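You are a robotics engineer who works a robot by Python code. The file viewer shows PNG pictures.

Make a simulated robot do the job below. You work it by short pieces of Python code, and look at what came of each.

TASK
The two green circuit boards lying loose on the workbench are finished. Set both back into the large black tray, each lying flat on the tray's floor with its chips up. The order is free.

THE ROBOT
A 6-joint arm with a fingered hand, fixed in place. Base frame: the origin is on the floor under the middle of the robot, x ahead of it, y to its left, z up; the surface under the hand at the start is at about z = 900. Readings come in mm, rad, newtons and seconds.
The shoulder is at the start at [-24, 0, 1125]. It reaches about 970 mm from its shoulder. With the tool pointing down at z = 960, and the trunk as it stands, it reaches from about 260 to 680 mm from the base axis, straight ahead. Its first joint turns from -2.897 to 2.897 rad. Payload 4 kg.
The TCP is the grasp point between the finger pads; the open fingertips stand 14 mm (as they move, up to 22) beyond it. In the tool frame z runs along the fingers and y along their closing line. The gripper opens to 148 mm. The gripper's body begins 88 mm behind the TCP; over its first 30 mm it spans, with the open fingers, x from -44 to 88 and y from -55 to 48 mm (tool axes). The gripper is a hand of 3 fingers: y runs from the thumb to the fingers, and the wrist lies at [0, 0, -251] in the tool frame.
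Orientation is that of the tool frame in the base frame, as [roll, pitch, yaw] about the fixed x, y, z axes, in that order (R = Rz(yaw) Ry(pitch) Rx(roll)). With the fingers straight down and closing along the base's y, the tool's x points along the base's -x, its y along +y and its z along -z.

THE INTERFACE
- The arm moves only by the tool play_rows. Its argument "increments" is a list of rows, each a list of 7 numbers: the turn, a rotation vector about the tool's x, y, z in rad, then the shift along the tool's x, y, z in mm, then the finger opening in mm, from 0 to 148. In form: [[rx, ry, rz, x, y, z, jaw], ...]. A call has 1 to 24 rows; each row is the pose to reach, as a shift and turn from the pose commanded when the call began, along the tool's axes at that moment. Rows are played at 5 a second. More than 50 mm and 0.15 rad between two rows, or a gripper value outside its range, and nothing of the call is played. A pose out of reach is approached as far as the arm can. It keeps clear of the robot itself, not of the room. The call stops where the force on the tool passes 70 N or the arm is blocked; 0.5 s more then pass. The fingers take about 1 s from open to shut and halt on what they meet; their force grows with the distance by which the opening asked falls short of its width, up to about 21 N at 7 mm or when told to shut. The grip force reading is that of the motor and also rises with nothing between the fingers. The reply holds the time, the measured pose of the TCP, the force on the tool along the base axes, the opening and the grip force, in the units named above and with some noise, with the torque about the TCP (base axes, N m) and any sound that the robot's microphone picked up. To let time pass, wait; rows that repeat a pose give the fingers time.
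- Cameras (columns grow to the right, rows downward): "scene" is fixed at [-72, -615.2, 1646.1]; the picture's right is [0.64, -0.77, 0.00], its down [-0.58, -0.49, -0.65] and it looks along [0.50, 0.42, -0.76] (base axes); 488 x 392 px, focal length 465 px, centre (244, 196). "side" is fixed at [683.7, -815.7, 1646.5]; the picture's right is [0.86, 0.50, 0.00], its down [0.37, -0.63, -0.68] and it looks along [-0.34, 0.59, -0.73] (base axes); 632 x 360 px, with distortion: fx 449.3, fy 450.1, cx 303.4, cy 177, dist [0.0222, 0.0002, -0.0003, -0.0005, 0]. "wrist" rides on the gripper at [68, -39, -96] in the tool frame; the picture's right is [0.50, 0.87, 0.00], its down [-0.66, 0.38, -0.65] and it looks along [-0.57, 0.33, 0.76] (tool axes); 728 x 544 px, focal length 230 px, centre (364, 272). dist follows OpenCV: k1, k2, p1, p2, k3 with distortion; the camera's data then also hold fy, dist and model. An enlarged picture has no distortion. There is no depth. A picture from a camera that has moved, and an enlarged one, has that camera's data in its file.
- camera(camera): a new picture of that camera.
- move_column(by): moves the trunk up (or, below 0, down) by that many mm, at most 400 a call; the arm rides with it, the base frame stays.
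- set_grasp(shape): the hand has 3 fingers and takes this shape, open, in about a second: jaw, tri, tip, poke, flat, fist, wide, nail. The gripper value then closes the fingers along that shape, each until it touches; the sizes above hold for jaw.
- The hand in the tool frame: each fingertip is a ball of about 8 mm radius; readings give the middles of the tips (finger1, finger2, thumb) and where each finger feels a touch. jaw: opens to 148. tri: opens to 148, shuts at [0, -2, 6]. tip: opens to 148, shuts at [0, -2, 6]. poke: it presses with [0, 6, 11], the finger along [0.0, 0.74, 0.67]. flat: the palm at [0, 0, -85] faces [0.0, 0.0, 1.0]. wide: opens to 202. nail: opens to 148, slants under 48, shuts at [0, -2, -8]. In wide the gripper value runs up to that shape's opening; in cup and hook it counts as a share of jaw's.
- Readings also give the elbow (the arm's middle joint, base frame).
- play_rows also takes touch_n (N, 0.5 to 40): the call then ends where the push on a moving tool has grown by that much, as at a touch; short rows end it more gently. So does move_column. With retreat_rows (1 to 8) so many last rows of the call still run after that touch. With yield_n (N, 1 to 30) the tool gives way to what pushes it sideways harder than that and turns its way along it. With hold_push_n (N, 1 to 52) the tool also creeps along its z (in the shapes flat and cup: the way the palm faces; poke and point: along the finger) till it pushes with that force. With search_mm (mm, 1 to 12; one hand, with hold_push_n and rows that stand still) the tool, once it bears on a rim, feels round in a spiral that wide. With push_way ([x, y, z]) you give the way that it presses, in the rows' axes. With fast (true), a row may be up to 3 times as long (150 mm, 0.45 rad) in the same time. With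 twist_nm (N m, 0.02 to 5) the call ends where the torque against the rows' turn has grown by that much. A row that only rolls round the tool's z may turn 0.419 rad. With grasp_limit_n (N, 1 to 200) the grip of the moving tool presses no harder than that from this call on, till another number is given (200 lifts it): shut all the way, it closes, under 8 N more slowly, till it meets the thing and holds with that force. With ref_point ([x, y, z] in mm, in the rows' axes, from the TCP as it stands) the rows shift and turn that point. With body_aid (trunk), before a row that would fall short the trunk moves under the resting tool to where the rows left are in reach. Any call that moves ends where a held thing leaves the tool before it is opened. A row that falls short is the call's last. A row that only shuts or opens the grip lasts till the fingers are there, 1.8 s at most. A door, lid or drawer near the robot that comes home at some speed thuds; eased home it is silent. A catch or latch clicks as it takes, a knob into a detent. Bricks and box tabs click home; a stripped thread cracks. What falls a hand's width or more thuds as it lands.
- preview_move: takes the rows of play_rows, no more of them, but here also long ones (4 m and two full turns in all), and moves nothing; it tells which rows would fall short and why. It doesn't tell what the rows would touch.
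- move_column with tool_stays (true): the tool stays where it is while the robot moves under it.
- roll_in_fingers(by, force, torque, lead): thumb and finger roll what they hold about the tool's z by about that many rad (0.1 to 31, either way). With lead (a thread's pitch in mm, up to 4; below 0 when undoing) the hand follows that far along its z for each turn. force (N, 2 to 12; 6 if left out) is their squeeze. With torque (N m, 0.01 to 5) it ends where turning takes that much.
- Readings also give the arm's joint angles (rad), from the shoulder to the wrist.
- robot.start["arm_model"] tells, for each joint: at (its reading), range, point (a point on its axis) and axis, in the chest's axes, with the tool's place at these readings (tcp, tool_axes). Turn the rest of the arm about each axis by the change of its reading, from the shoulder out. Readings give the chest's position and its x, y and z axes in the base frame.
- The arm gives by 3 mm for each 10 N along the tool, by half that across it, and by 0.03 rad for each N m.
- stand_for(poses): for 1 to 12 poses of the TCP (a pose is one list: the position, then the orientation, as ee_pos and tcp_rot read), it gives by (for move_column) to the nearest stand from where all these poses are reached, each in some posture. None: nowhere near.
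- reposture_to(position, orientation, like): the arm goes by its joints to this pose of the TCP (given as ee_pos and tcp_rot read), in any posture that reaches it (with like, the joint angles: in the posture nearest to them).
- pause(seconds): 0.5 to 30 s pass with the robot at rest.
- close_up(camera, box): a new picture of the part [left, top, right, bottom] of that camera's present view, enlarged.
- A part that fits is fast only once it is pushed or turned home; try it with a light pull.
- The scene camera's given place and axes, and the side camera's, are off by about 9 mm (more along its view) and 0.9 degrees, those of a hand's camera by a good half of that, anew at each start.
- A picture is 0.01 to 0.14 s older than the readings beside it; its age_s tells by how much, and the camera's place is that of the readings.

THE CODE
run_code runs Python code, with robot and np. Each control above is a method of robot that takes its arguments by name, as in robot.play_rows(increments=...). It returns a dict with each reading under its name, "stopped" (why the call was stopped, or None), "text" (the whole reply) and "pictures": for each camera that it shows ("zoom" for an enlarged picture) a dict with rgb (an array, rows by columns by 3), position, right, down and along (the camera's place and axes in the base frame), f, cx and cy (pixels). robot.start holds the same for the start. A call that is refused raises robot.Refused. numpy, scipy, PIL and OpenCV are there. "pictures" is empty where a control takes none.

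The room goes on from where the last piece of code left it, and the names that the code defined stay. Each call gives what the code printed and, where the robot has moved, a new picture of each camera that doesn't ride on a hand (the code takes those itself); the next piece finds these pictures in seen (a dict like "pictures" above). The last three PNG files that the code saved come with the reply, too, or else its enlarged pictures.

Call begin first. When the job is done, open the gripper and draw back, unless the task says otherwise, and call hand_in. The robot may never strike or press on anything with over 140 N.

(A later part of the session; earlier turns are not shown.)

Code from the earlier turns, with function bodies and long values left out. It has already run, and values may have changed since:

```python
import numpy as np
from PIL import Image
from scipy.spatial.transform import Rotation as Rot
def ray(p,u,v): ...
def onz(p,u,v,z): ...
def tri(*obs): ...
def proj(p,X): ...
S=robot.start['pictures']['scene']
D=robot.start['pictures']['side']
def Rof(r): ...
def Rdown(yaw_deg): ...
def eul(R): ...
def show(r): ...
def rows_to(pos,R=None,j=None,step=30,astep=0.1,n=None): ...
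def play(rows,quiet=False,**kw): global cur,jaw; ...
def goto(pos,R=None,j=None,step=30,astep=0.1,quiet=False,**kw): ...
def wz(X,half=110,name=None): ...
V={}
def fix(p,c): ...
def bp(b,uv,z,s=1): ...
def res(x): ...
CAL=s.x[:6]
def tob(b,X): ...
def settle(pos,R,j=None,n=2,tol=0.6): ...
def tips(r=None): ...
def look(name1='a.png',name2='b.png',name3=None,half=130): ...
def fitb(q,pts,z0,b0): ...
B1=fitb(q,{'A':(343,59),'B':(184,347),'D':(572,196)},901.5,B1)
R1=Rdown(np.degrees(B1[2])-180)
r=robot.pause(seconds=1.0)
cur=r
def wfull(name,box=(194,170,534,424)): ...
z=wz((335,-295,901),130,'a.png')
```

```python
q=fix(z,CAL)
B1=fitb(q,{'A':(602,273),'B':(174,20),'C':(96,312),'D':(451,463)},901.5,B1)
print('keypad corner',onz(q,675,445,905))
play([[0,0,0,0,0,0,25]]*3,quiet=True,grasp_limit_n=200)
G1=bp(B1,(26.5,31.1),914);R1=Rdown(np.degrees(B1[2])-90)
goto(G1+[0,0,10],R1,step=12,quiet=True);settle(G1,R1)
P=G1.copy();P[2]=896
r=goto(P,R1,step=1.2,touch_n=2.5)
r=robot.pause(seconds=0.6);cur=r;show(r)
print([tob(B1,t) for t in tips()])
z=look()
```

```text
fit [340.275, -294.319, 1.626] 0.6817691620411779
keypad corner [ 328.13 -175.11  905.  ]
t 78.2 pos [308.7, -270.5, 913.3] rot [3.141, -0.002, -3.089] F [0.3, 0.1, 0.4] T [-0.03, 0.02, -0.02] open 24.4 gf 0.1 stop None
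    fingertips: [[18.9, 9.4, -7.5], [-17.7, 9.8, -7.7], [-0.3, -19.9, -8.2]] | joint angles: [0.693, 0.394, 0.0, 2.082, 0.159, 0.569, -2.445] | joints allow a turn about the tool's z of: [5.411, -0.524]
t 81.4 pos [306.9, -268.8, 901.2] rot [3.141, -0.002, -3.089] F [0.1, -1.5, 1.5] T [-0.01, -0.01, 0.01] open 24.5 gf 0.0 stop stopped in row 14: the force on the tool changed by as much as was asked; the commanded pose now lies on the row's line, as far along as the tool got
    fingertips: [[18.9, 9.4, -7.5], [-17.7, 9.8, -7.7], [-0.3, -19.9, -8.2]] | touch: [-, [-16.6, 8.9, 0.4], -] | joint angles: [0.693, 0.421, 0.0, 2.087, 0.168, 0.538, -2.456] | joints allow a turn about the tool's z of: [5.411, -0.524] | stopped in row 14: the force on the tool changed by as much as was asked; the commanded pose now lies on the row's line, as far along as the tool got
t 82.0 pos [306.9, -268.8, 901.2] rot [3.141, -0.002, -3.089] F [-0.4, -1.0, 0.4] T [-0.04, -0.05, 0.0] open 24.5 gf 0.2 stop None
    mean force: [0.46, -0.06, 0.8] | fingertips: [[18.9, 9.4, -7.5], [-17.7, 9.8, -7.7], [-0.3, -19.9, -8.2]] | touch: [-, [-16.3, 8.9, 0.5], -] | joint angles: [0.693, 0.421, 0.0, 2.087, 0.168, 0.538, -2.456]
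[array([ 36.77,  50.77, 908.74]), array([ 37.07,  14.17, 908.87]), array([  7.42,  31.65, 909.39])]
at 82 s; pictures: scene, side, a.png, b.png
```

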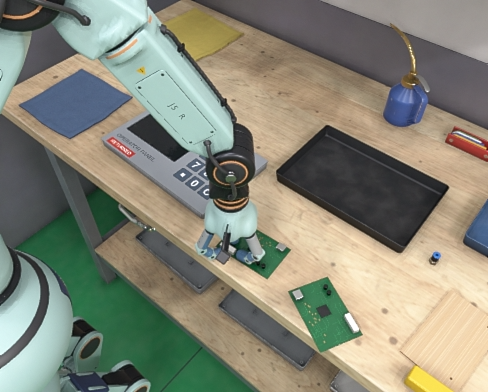

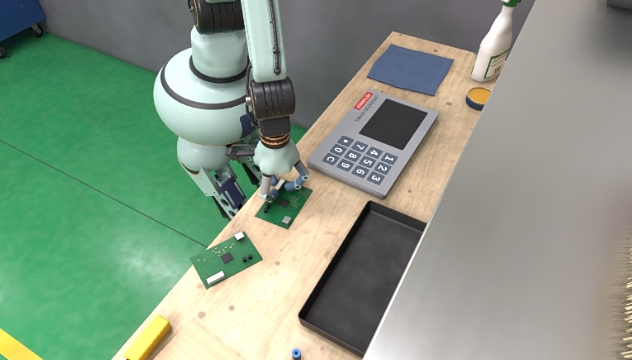

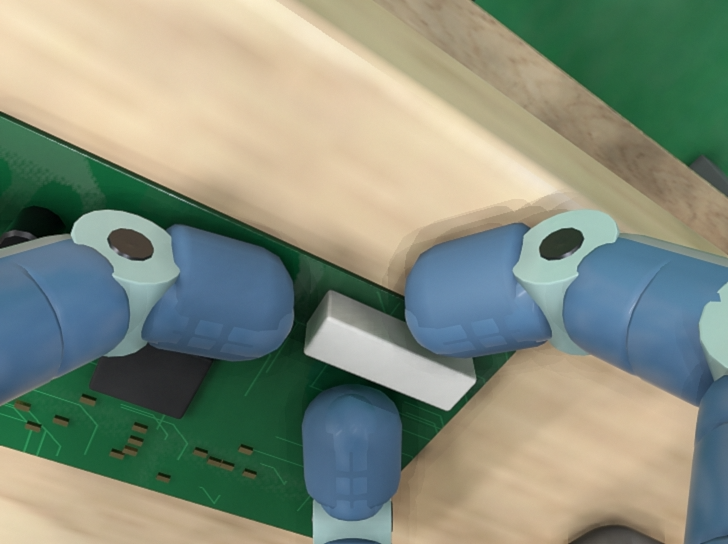

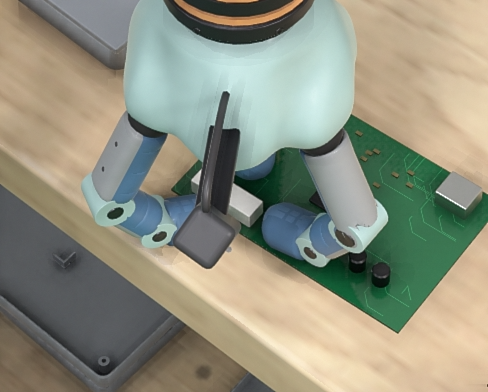

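```python
r=play([[0,0,0,0,0,0,25]]*5,hold_push_n=3)
r=play([[0,0,0,0,0,0,0]]*8,grasp_limit_n=5,hold_push_n=3)
print([tob(B1,t) for t in tips()])
z=look(name3='c.png')
```

```text
t 83.2 pos [306.9, -268.8, 901.0] rot [3.141, -0.002, -3.089] F [0.0, -0.2, 2.4] T [-0.02, -0.03, 0.0] open 24.5 gf 0.1 stop None
    mean force: [-0.05, 0.08, 1.95] | fingertips: [[18.9, 9.4, -7.5], [-17.7, 9.8, -7.7], [-0.3, -19.9, -8.2]] | touch: [-, [-15.4, 9.1, 0.0], [-0.2, -20.2, 0.8]] | joint angles: [0.693, 0.421, 0.0, 2.087, 0.169, 0.538, -2.456] | joints allow a turn about the tool's z of: [5.411, -0.524]
t 85.0 pos [308.1, -268.8, 900.7] rot [3.141, -0.002, -3.089] F [-0.5, 0.8, 3.2] T [-0.01, 0.03, 0.05] open 15.6 gf 5.0 stop None
    mean force: [-0.1, 0.07, 2.43] | fingertips: [[17.2, 9.0, -8.2], [-11.0, 5.6, -8.8], [0.1, -13.8, -8.6]] | touch: [[10.4, 10.4, -0.6], [-5.8, 6.1, -3.5], [0.6, -10.2, -6.5]] | joint angles: [0.693, 0.422, 0.0, 2.089, 0.168, 0.536, -2.456] | joints allow a turn about the tool's z of: [5.411, -0.524]
[array([ 36.3 ,  47.88, 908.94]), array([ 32.82,  19.68, 909.48]), array([ 13.45,  30.84, 909.29])]
at 85 s; pictures: scene, side, a.png, b.png, c.png
```

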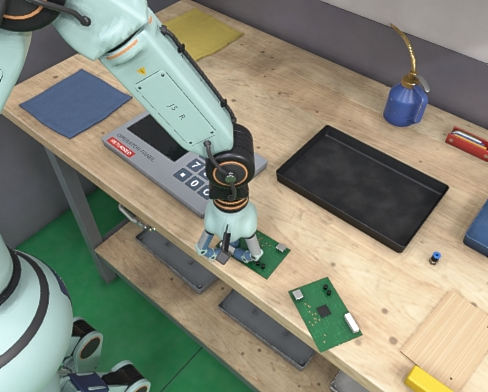

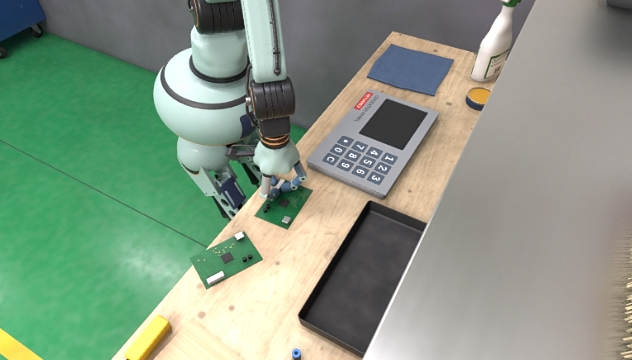

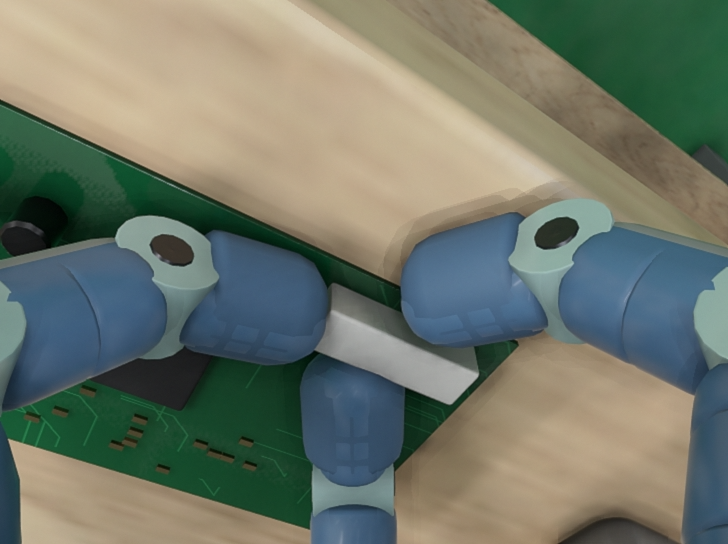

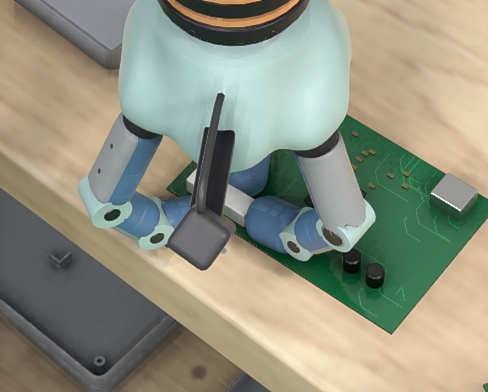

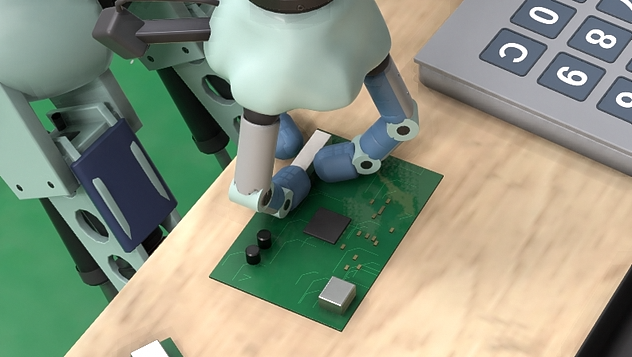

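```python
BOX=[214,180,514,404]
def wb():
    return robot.close_up(camera='wrist',box=BOX)['pictures']['zoom']
def sheet(ims,name='a.png'):
    ims=[i['rgb'] if isinstance(i,dict) else i for i in ims]
    if len(ims)%2:ims.append(np.zeros_like(ims[0]))
    Image.fromarray(np.vstack([np.hstack(ims[i:i+2]) for i in range(0,len(ims),2)])).save(name)
def brief(r):
    print(r['time_s'],r['ee_pos'],'op',r['opening'],'gf',r['gripper_force'],r['fingertips'],[l for l in r['text'].split('\n') if l.startswith(('touch','mean'))],r['stopped'])
I=[wb()]
r=play([[0,0,0,0,0,-k,0] for k in (1,2,3,4,5,6,6)],quiet=True);brief(r);I.append(wb())
for i in range(2):
    cur=robot.pause(seconds=4);brief(cur);I.append(wb())
sheet(I)
p=np.array(cur['ee_pos']);u,v=proj(D,p+[30,-30,0]);Image.fromarray(robot.close_up(camera='side',box=[int(u-55),int(v-35),int(u+55),int(v+35)])['pictures']['zoom']['rgb']).save('b.png')
```

```text
86.5 [308.6, -268.1, 904.2] op 14.8 gf 2.6 [[15.5, 9.8, -7.6], [-10.7, 6.2, -7.8], [0.4, -14.0, -8.1]] ['touch: [[8.7, 11.6, -1.6], [-4.7, 6.4, -5.1], [0.1, -6.3, -8.9]]'] None
90.5 [308.5, -268.0, 904.2] op 14.7 gf 3.1 [[15.5, 9.8, -7.6], [-10.7, 6.2, -7.8], [0.4, -14.0, -8.1]] ['mean force: [0.09, 0.03, -0.45]', 'touch: [[10.3, 11.0, -0.4], [-3.5, 6.4, -3.8], [-0.2, -7.1, -9.1]]'] None
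94.5 [308.5, -268.0, 904.2] op 14.7 gf 3.2 [[15.5, 9.8, -7.6], [-10.7, 6.2, -7.8], [0.4, -14.0, -8.1]] ['mean force: [0.01, 0.09, -0.32]', 'touch: [[10.8, 10.6, -1.2], [-4.4, 6.3, -4.0], [-0.1, -7.1, -8.9]]'] None
at 95 s; pictures: scene, side, a.png, b.png
```

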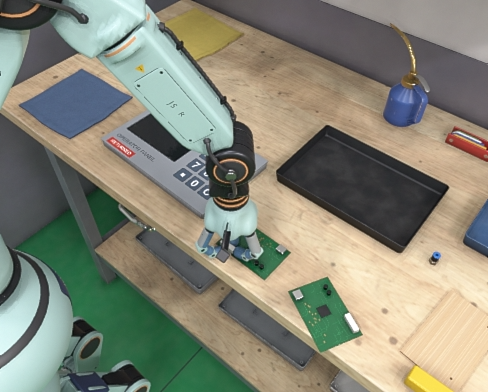

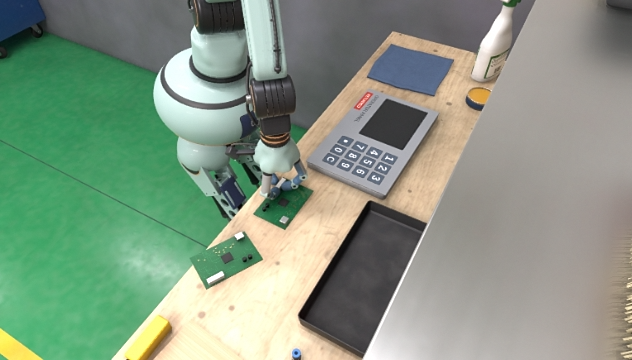

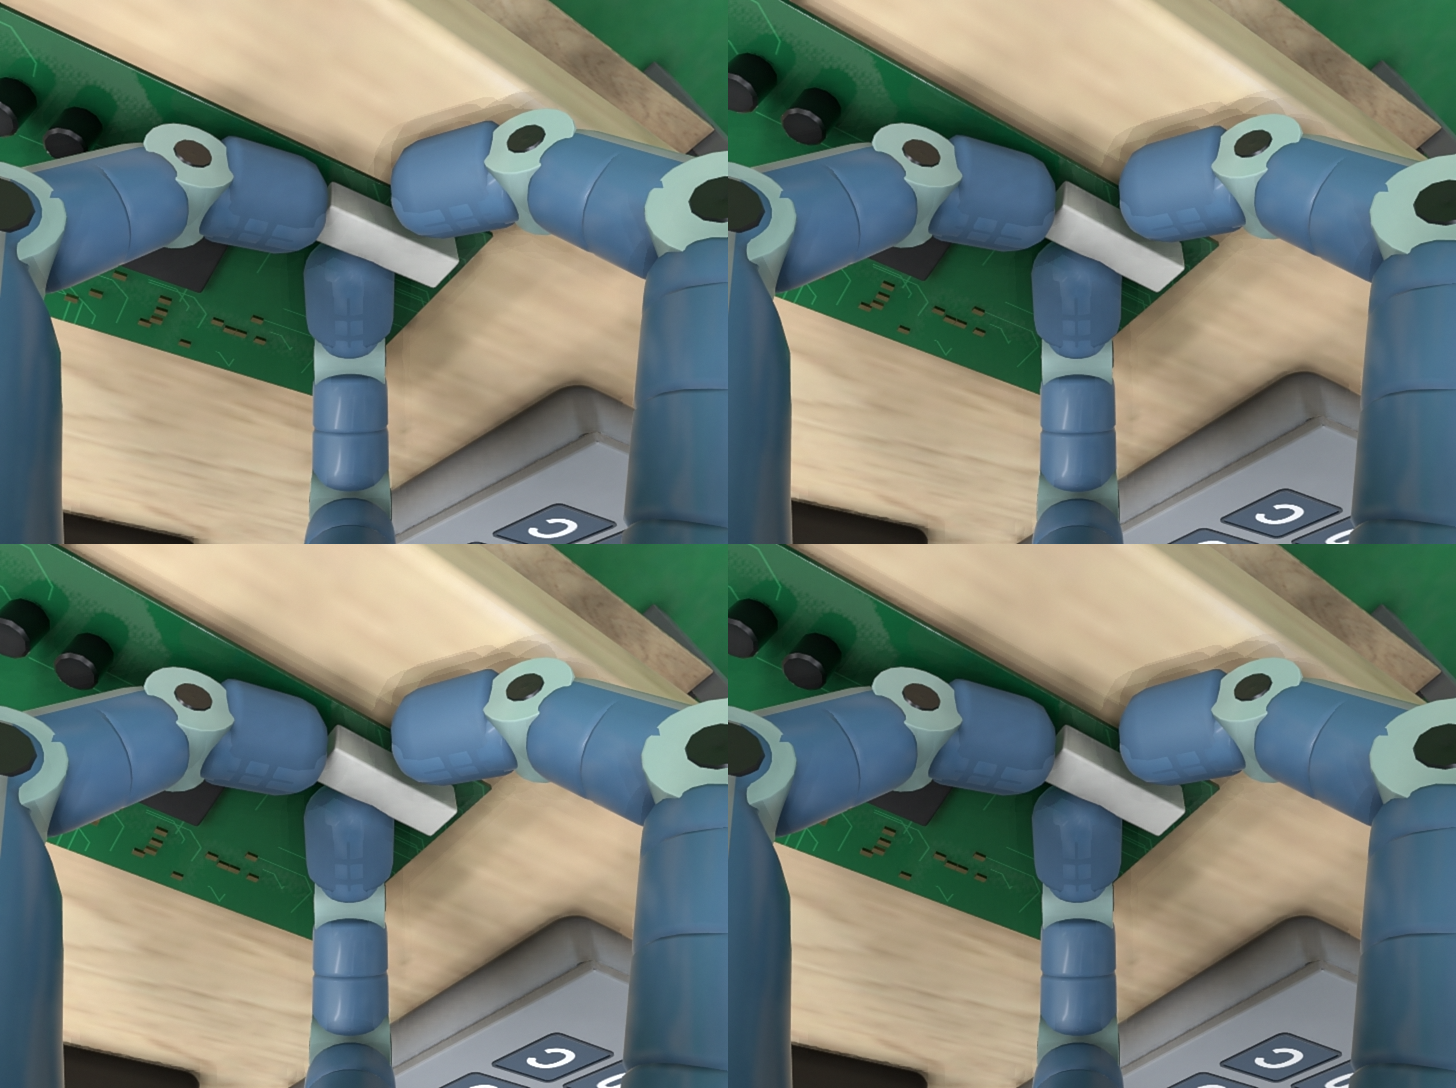

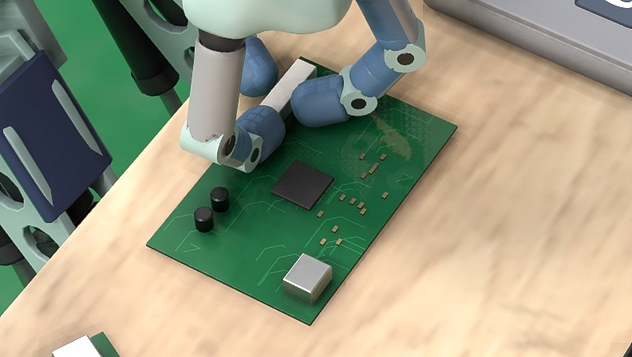

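```python
I=[]
r=play([[0,0,0,0,0,0,0]]*6,quiet=True,grasp_limit_n=7.5);brief(r);I.append(wb())
r=play([[0,0,0,0,0,-k,0] for k in (1,2,3,4,5,6,6)],quiet=True);brief(r);I.append(wb())
for i in range(2):
    cur=robot.pause(seconds=4);brief(cur);I.append(wb())
sheet(I)
def sidez(name='b.png',off=(30,-30,0),cam='side',h=55):
    p=np.array(cur['ee_pos']);C=D if cam=='side' else S;u,v=proj(C,p+off);z=robot.close_up(camera=cam,box=[int(u-h),int(v-h*.6),int(u+h),int(v+h*.6)])['pictures']['zoom'];Image.fromarray(z['rgb']).save(name);return z
zs=sidez();zc=sidez('c.png',cam='scene')
```

```text
95.8 [308.5, -268.0, 904.2] op 14.4 gf 5.0 [[17.0, 8.8, -8.4], [-10.7, 6.2, -7.8], [-0.3, -13.9, -8.6]] ['mean force: [-0.13, -0.04, -0.4]', 'touch: [[10.1, 9.8, -0.4], [-4.2, 8.2, -2.6], [-0.5, -6.4, -9.7]]'] None
97.4 [308.7, -269.1, 911.5] op 15.2 gf 5.2 [[17.7, 10.4, -8.6], [-10.8, 6.9, -9.3], [-0.3, -13.9, -8.6]] ['touch: [[10.0, 11.1, -1.2], [-3.1, 8.5, -3.1], [-0.6, -7.2, -8.6]]'] None
101.4 [308.7, -269.0, 911.3] op 15.4 gf 5.3 [[17.1, 9.7, -7.8], [-10.8, 6.9, -9.3], [-0.3, -13.9, -8.6]] ['mean force: [-0.09, 0.01, -0.41]', 'touch: [[10.2, 11.5, -1.0], [-3.8, 8.4, -2.7], [-1.5, -7.1, -8.4]]'] None
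105.4 [308.7, -269.0, 911.3] op 15.1 gf 5.7 [[16.7, 9.6, -8.5], [-10.8, 6.9, -9.3], [-0.3, -13.9, -8.6]] ['mean force: [-0.02, 0.05, -0.42]', 'touch: [[10.1, 11.5, -0.4], [-4.7, 7.2, -1.9], [-0.7, -6.8, -8.1]]'] None
at 105 s; pictures: scene, side, a.png, b.png, c.png
```

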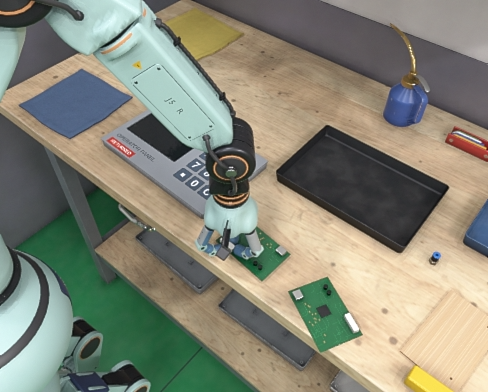

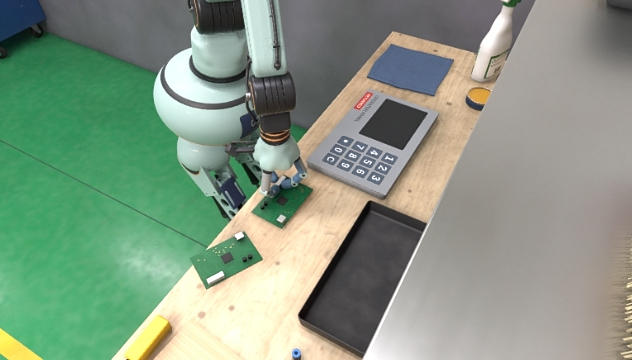

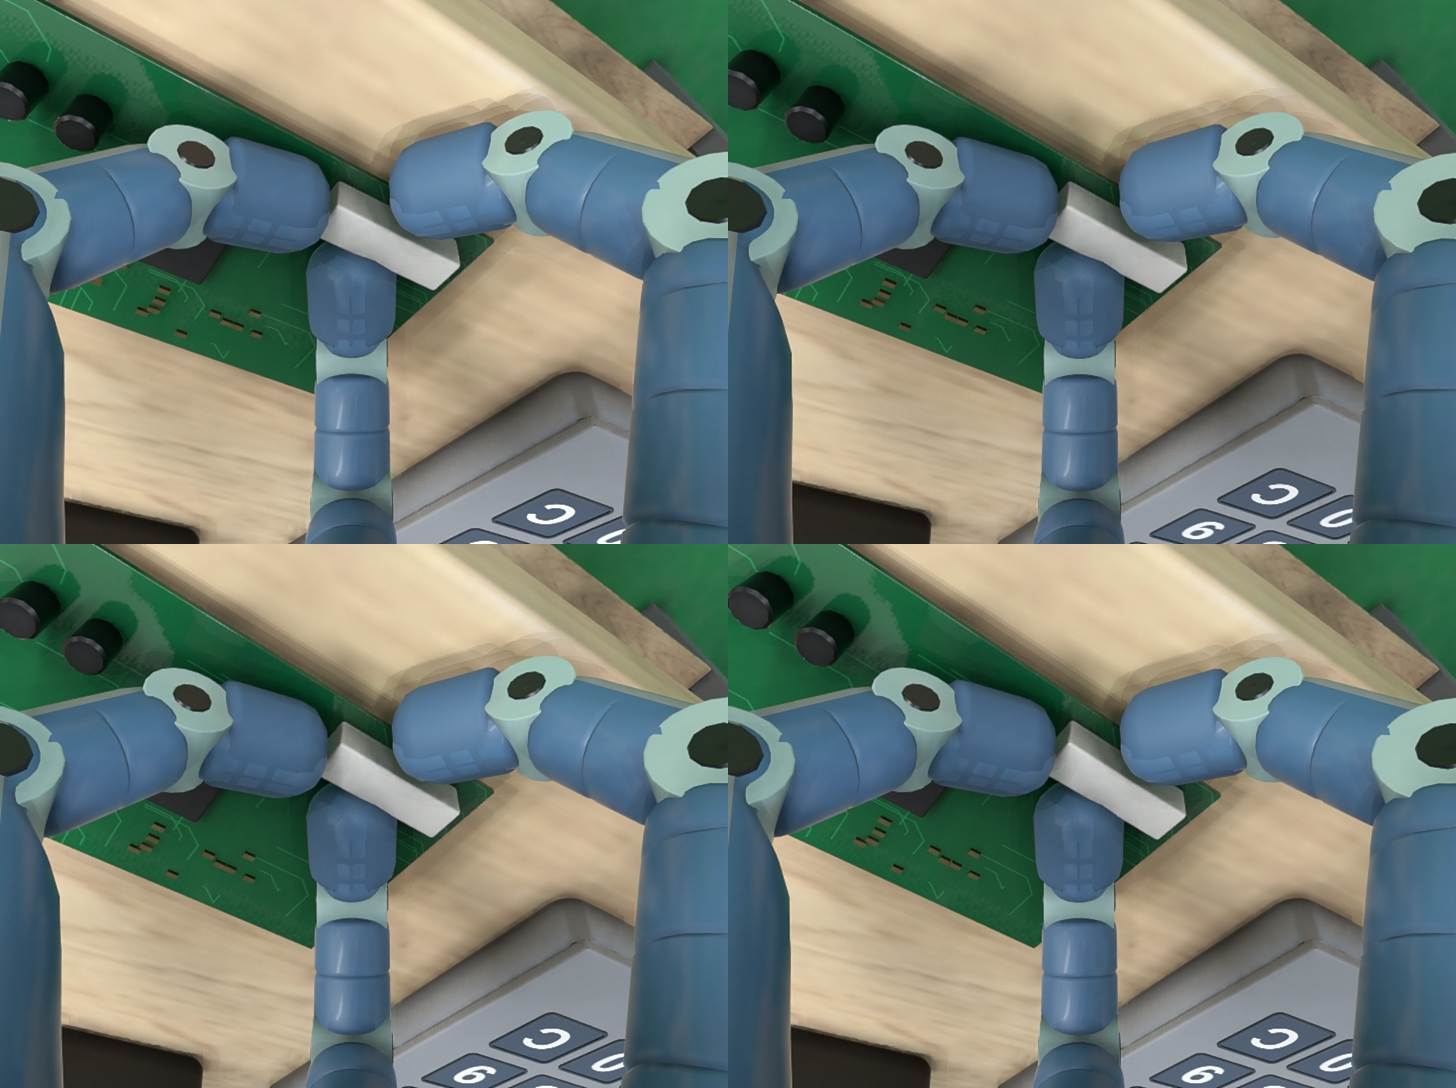

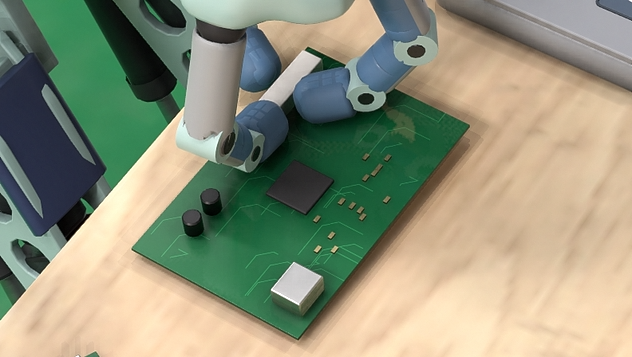

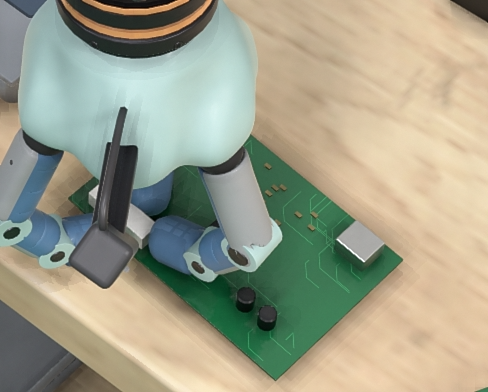

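```python
P=np.array(cur['ee_pos']);P[2]=898
r=goto(P,R1,step=1.5,touch_n=1.5)
r=play([[0,0,0,0,0,-0.5,0],[0,0,0,0,0,-0.5,24],[0,0,0,0,0,-0.5,24],[0,0,0,0,0,-0.5,24]]);brief(r)
I=[wb()]
P=np.array(cur['ee_pos']);P[2]=925
goto(P,R1,step=5,quiet=True)
I.append(wb());sheet(I,'b.png')
goto((325,-285,975),R1,quiet=True);play([[0,0,0,0,0,0,148]]*2,quiet=True)
z=wz((335,-295,901),130,'a.png')
```

```text
t 107.7 pos [307.5, -268.7, 901.5] rot [-3.139, 0.003, -3.083] F [0.7, 0.5, 0.7] T [0.0, 0.0, 0.01] open 15.3 gf 5.2 stop stopped in row 9: the force on the tool changed by as much as was asked; the commanded pose now lies on the row's line, as far along as the tool got
    fingertips: [[16.7, 9.6, -8.5], [-10.8, 6.9, -9.3], [-0.3, -13.9, -8.6]] | touch: [[9.4, 10.1, -1.5], [-4.1, 6.9, -3.3], [-1.2, -6.1, -8.5]] | joint angles: [0.689, 0.421, 0.0, 2.091, 0.166, 0.529, -2.459] | joints allow a turn about the tool's z of: [5.411, -0.524] | stopped in row 9: the force on the tool changed by as much as was asked; the commanded pose now lies on the row's line, as far along as the tool got
t 109.3 pos [308.8, -267.8, 902.4] rot [-3.139, 0.003, -3.083] F [0.0, 0.1, 0.2] T [0.0, -0.02, 0.0] open 23.4 gf 0.1 stop None
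    mean force: [-0.16, 0.28, -0.2] | fingertips: [[17.1, 10.0, -7.3], [-16.9, 10.1, -8.7], [0.0, -19.7, -7.8]] | joint angles: [0.689, 0.417, 0.0, 2.091, 0.166, 0.532, -2.457] | joints allow a turn about the tool's z of: [5.411, -0.524]
109.3 [308.8, -267.8, 902.4] op 23.4 gf 0.1 [[17.1, 10.0, -7.3], [-16.9, 10.1, -8.7], [0.0, -19.7, -7.8]] ['mean force: [-0.16, 0.28, -0.2]'] None
at 113 s; pictures: scene, side, b.png, a.png
```

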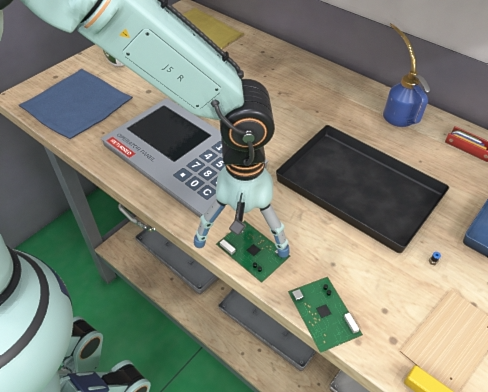

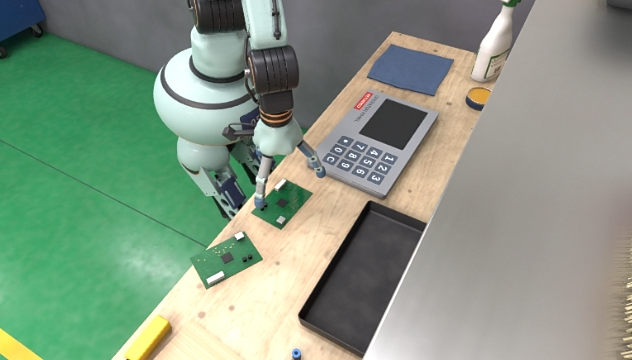

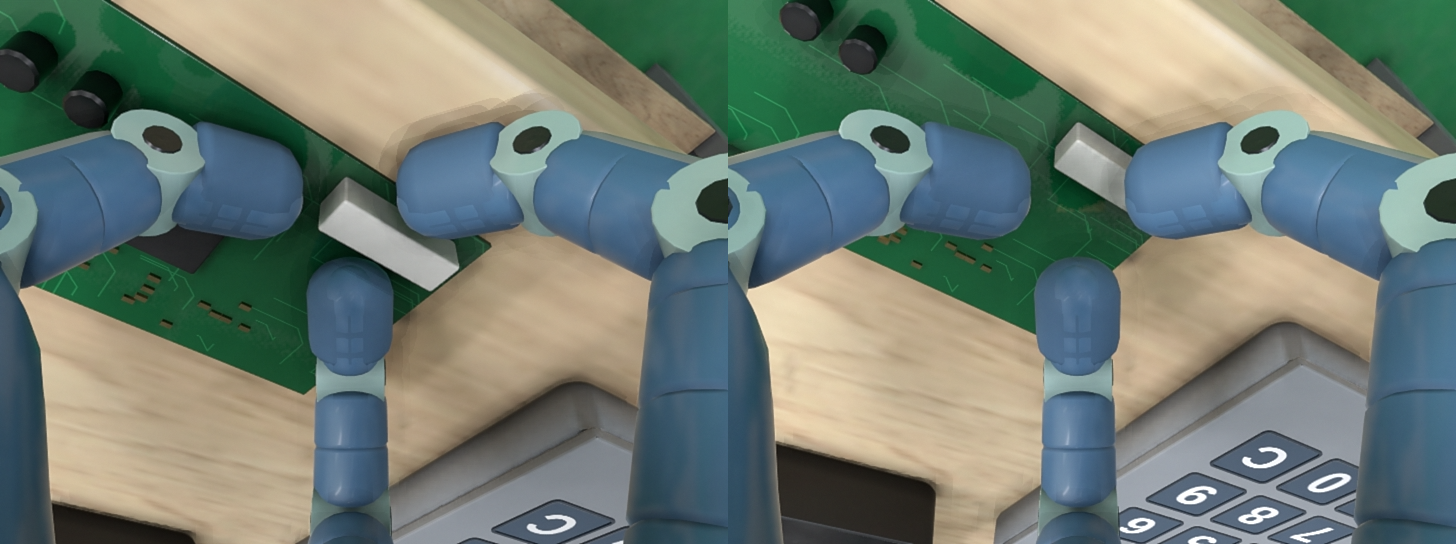

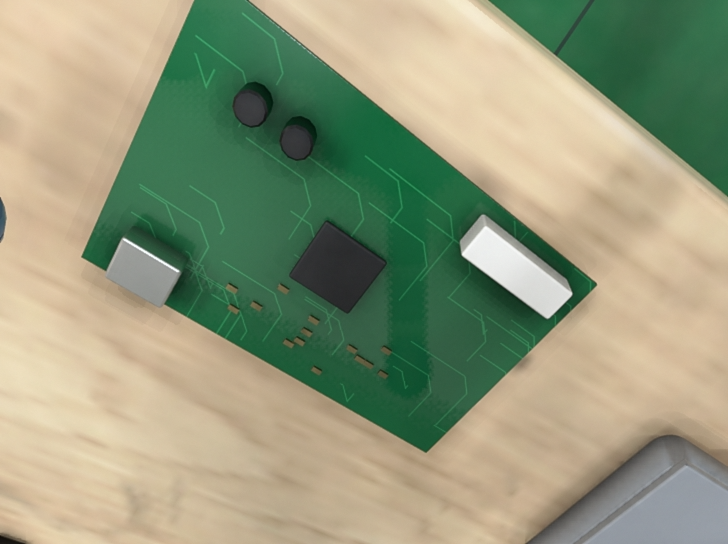

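```python
q=fix(z,CAL)
B1=fitb(q,{'A':(597,285),'C':(81,257),'D':(427,452)},901.5,B1)
goto((520,-400,1075),Rdown(-20))
T1=robot.close_up(camera='wrist',box=[120,0,600,358])['pictures']['zoom'];Image.fromarray(T1['rgb']).save('a.png')
goto((540,-310,1075),Rdown(-50))
T2=robot.close_up(camera='wrist',box=[120,0,600,358])['pictures']['zoom'];Image.fromarray(T2['rgb']).save('b.png')
```

```text
fit [335.03, -298.067, 1.489] 1.5992814942592872
t 115.4 pos [522.0, -397.6, 1076.6] rot [-3.141, -0.002, 2.798] F [-0.6, -0.2, -0.3] T [0.03, 0.01, -0.01] open 146.8 gf 0.1 stop None
    fingertips: [[70.8, 40.8, 6.0], [-70.5, 41.1, 5.8], [-0.4, -81.9, 6.8]] | joint angles: [0.656, 0.853, 0.0, 0.672, 0.079, 1.513, -1.883] | joints allow a turn about the tool's z of: [4.887, -1.047]
t 117.1 pos [538.8, -310.2, 1074.1] rot [-3.133, 0.002, 2.263] F [-0.3, -0.5, 1.2] T [0.01, 0.02, -0.02] open 146.8 gf 0.1 stop None
    fingertips: [[70.8, 40.8, 6.0], [-70.5, 41.1, 5.8], [-0.4, -81.9, 6.8]] | joint angles: [0.524, 0.695, 0.0, 0.962, 0.059, 1.37, -1.222] | joints allow a turn about the tool's z of: [4.189, -1.745]
at 117 s; pictures: scene, side, a.png, b.png
```

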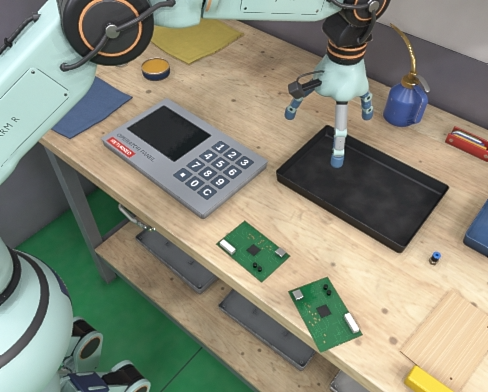

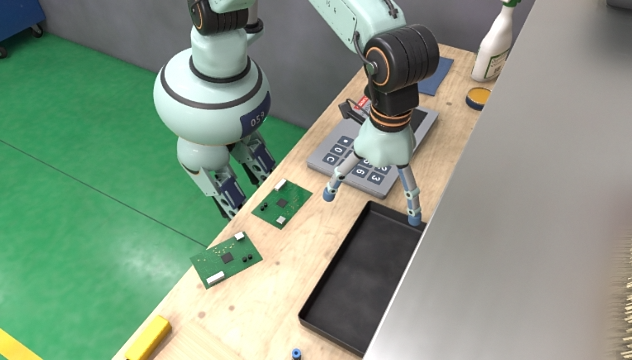

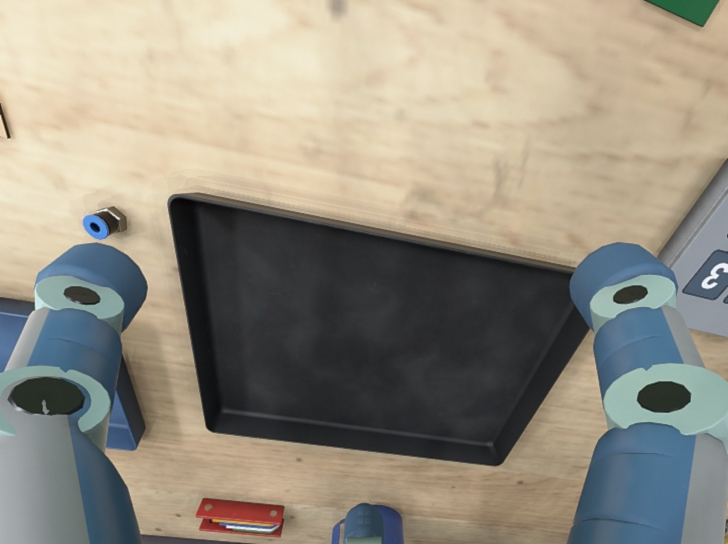

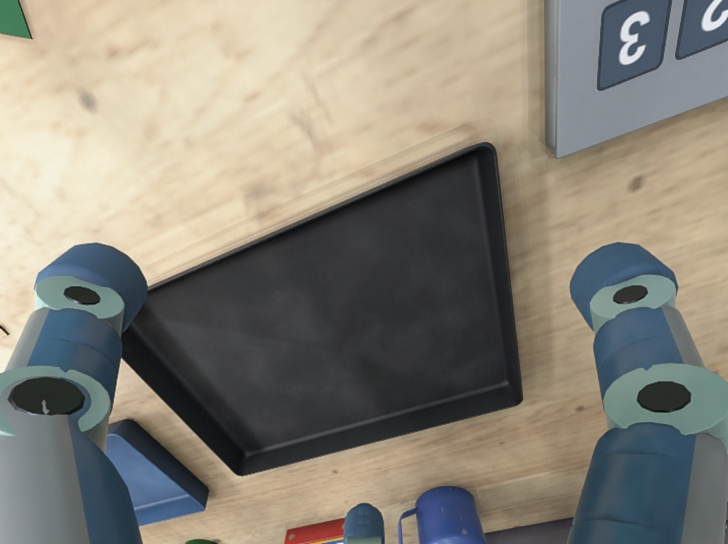

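```python
t1,t2=fix(T1,CAL),fix(T2,CAL)
print(tri((t1,207,431),(t2,239,476)),tri((t1,501,466),(t2,523,404)))
for zz in (925,930):
    print(zz,[onz(t1,*p,zz) for p in [(167,196),(206,431),(501,466)]],[onz(t2,*p,zz) for p in [(495,141),(523,404),(239,476)]])
print('floor',tri((t1,222,410),(t2,245,455)),tri((t1,494,445),(t2,507,382)))
goto((330,-280,985),Rdown(-5),j=22,quiet=True,grasp_limit_n=200)
def gpose(B,u,v,z,tilt):
    R=Rdown(np.degrees(B[2])-90)@Rot.from_euler('y',-tilt,degrees=True).as_matrix()
    return bp(B,(u,v),z),R
G1,R1=gpose(B1,27,34,914,3)
print('finger1 minus finger2 height',(R1@[30,0,0])[2])
goto(G1+[0,0,10],R1,step=12,quiet=True);settle(G1,R1)
print([tob(B1,t) for t in tips()])
z=look()
```

```text
(array([ 700.5 , -520.05,  926.9 ]), [0.9, 0.9]) (array([ 700.49, -220.25,  929.18]), [0.4, 0.4])
925 [array([ 504.39, -520.92,  925.  ]), array([ 703.98, -522.31,  925.  ]), array([ 704.33, -217.18,  925.  ])] [array([ 503.66, -217.39,  925.  ]), array([ 705.  , -219.23,  925.  ]), array([ 701.01, -521.12,  925.  ])]
930 [array([ 503.22, -518.62,  930.  ]), array([ 698.79, -519.99,  930.  ]), array([ 699.12, -221.02,  930.  ])] [array([ 502.95, -218.62,  930.  ]), array([ 700.21, -220.43,  930.  ]), array([ 696.3 , -516.18,  930.  ])]
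floor (array([ 689.41, -511.18,  907.49]), [0.4, 0.4]) (array([ 688.76, -226.98,  909.28]), [0.7, 0.7])
finger1 minus finger2 height -1.570078687288315
t 122.3 pos [303.5, -268.2, 914.5] rot [-3.141, 0.056, 3.064] F [0.0, -0.3, -0.1] T [-0.05, -0.02, -0.02] open 21.4 gf 0.1 stop None
    fingertips: [[15.9, 9.5, -7.5], [-16.0, 9.0, -7.9], [-0.2, -18.7, -7.5]] | joint angles: [0.719, 0.368, 0.0, 2.135, 0.25, 0.506, -2.421] | joints allow a turn about the tool's z of: [5.411, -0.524]
[array([ 36.63,  50.2 , 921.09]), array([ 36.26,  18.37, 923.28]), array([  8.5 ,  34.01, 922.01])]
at 122 s; pictures: scene, side, a.png, b.png
```

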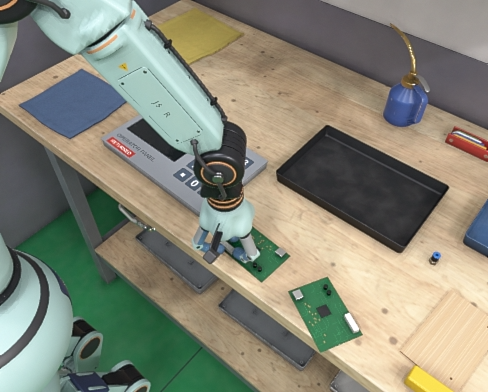

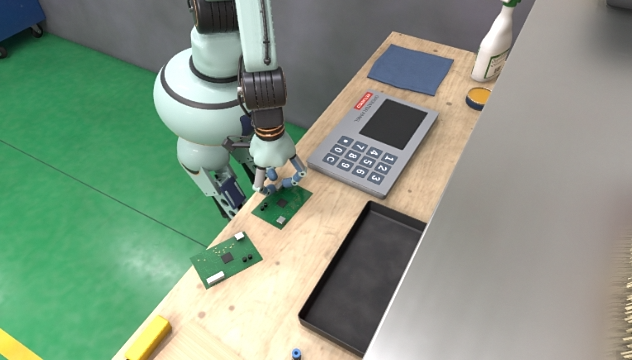

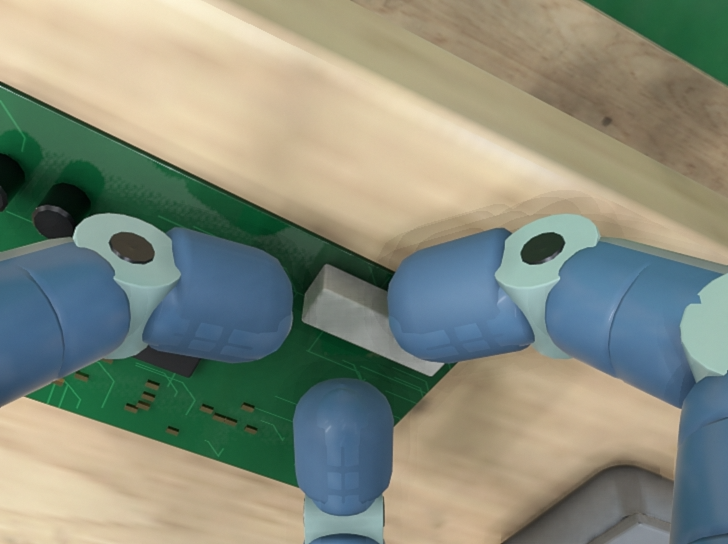

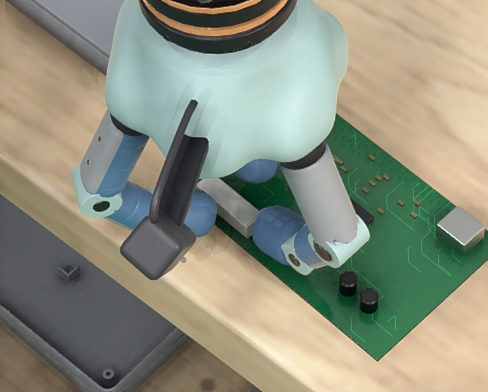

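```python
play([[0,0,0,0,0,0,26]]*2,quiet=True)
P=G1.copy();P[2]=895
r=goto(P,R1,step=1.2,touch_n=2.0)
r=play([[0,0,0,0,0,0,26]]*4,hold_push_n=2,quiet=True);brief(r)
print([tob(B1,t) for t in tips()])
I=[wb()]
r=play([[0,0,0,0,0,0,0]]*8,grasp_limit_n=5,hold_push_n=2,quiet=True);brief(r)
print([tob(B1,t) for t in tips()])
I.append(wb());sheet(I);zs=sidez()
```

```text
t 126.4 pos [305.0, -269.2, 901.0] rot [-3.141, 0.056, 3.064] F [-0.5, 0.5, 0.3] T [-0.01, 0.0, 0.01] open 26.2 gf 0.1 stop stopped in row 14: the force on the tool changed by as much as was asked; the commanded pose now lies on the row's line, as far along as the tool got
    fingertips: [[18.5, 9.7, -7.4], [-18.4, 9.5, -7.1], [-0.1, -20.2, -7.9]] | touch: [-, -, [3.9, -16.2, -0.8]] | joint angles: [0.714, 0.401, 0.0, 2.135, 0.262, 0.473, -2.431] | joints allow a turn about the tool's z of: [5.411, -0.524] | stopped in row 14: the force on the tool changed by as much as was asked; the commanded pose now lies on the row's line, as far along as the tool got
127.4 [305.0, -269.3, 900.7] op 26.5 gf 0.0 [[18.5, 9.7, -7.4], [-18.4, 9.5, -7.1], [-0.1, -20.2, -7.9]] ['mean force: [0.17, -0.06, 1.81]', 'touch: [-, -, [2.8, -17.2, -0.6]]'] None
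[array([ 35.85,  51.2 , 907.05]), array([ 35.8 ,  14.34, 908.81]), array([  6.02,  32.54, 908.61])]
129.4 [304.8, -269.6, 899.5] op 9.8 gf 4.1 [[14.4, 7.3, -9.3], [-12.6, 7.8, -8.6], [0.1, -7.8, -9.2]] ['mean force: [0.04, -0.12, 1.61]', 'touch: [[7.4, 9.1, -1.0], [-7.0, 8.2, -4.2], [0.7, -2.0, -8.5]]'] None
[array([ 33.14,  47.38, 907.98]), array([ 33.75,  20.39, 908.8 ]), array([ 18.1 ,  33.03, 908.68])]
at 129 s; pictures: scene, side, a.png, b.png
```

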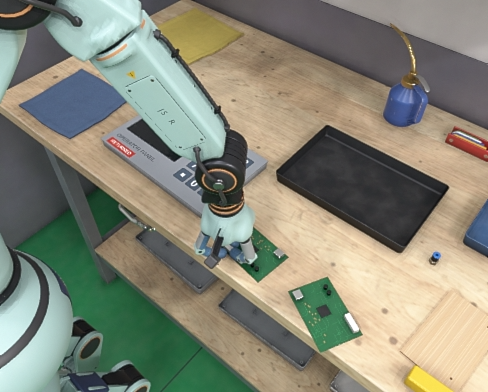

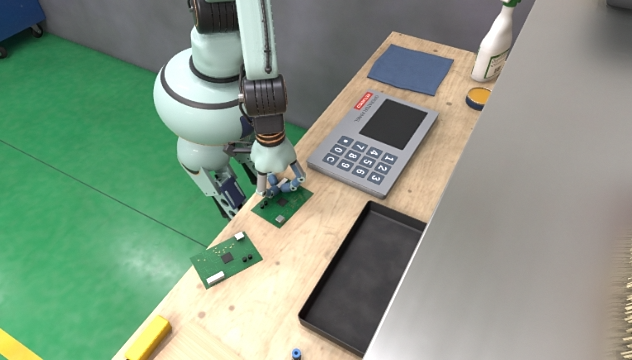

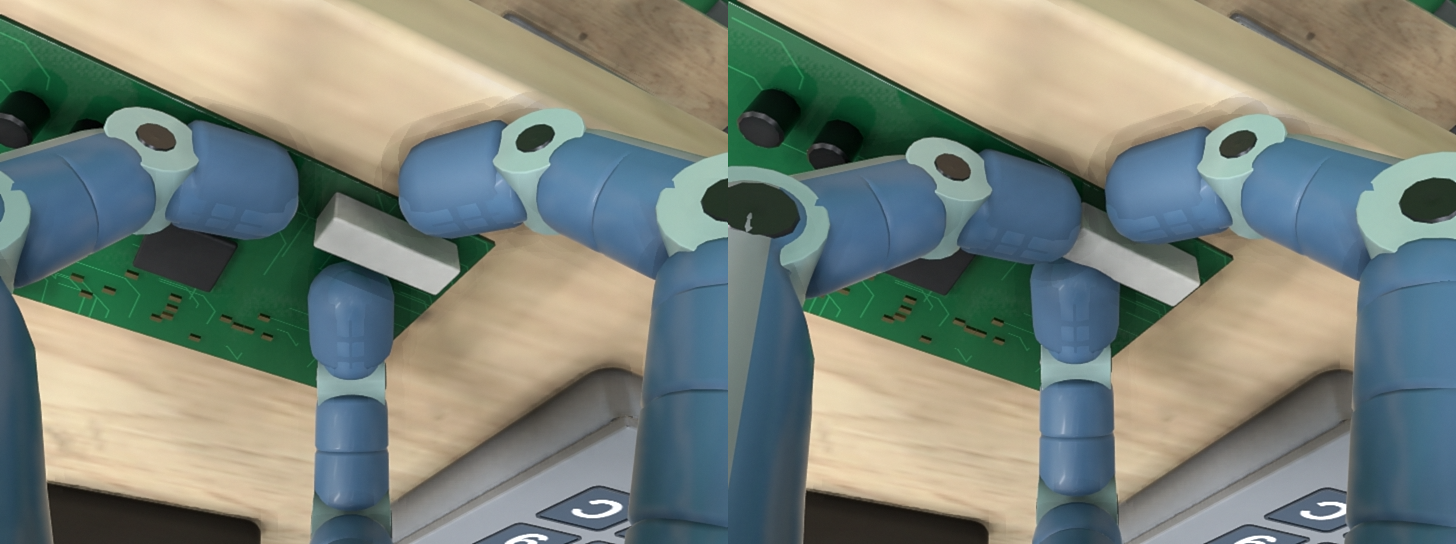

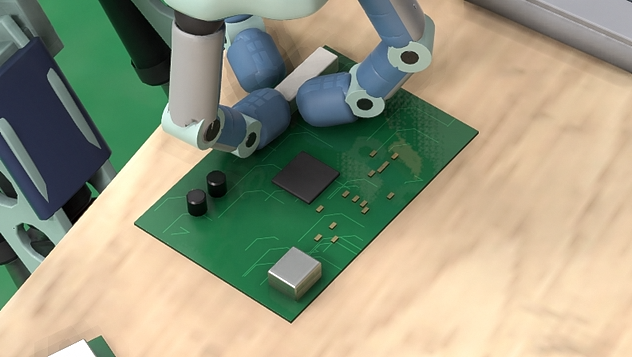

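```python
I=[]
r=play([[0,0,0,0,0,0,0]]*4,quiet=True,grasp_limit_n=7);brief(r);I.append(wb())
r=goto(np.array(cur['ee_pos'])+[0,0,11],R1,step=1.5,quiet=True);brief(r);I.append(wb())
for i in range(2):
    cur=robot.pause(seconds=4);brief(cur);I.append(wb())
sheet(I);zs=sidez();zc=sidez('c.png',cam='scene')
```

```text
130.3 [304.7, -269.4, 899.4] op 9.7 gf 6.7 [[14.4, 7.3, -9.3], [-12.8, 6.4, -9.2], [-0.4, -7.3, -9.8]] ['mean force: [0.07, 0.2, 2.7]', 'touch: [[8.2, 8.5, -1.0], [-6.5, 7.5, -2.4], [-0.4, -1.3, -9.7]]'] None
132.2 [306.2, -269.3, 910.2] op 9.4 gf 4.8 [[15.0, 7.5, -7.3], [-13.2, 7.0, -8.0], [-0.1, -8.0, -9.4]] ['touch: [[8.2, 9.3, -1.6], [-5.4, 8.1, -2.4], [-0.1, -0.8, -9.4]]'] None
136.2 [306.2, -269.5, 910.2] op 8.7 gf 4.9 [[15.3, 7.1, -8.0], [-13.2, 7.0, -8.0], [-0.1, -8.0, -9.4]] ['mean force: [0.04, -0.01, -0.49]', 'touch: [[7.6, 8.1, -0.4], [-6.3, 8.1, -4.9], [-0.4, -1.5, -9.4]]'] None
140.2 [306.2, -269.5, 910.2] op 8.8 gf 5.1 [[15.0, 7.8, -8.2], [-13.2, 7.0, -8.0], [-0.1, -8.0, -9.4]] ['mean force: [0.24, 0.04, -0.62]', 'touch: [[8.4, 8.6, -1.2], [-5.7, 7.3, -3.0], [-0.4, -0.8, -8.4]]'] None
at 140 s; pictures: scene, side, a.png, b.png, c.png
```

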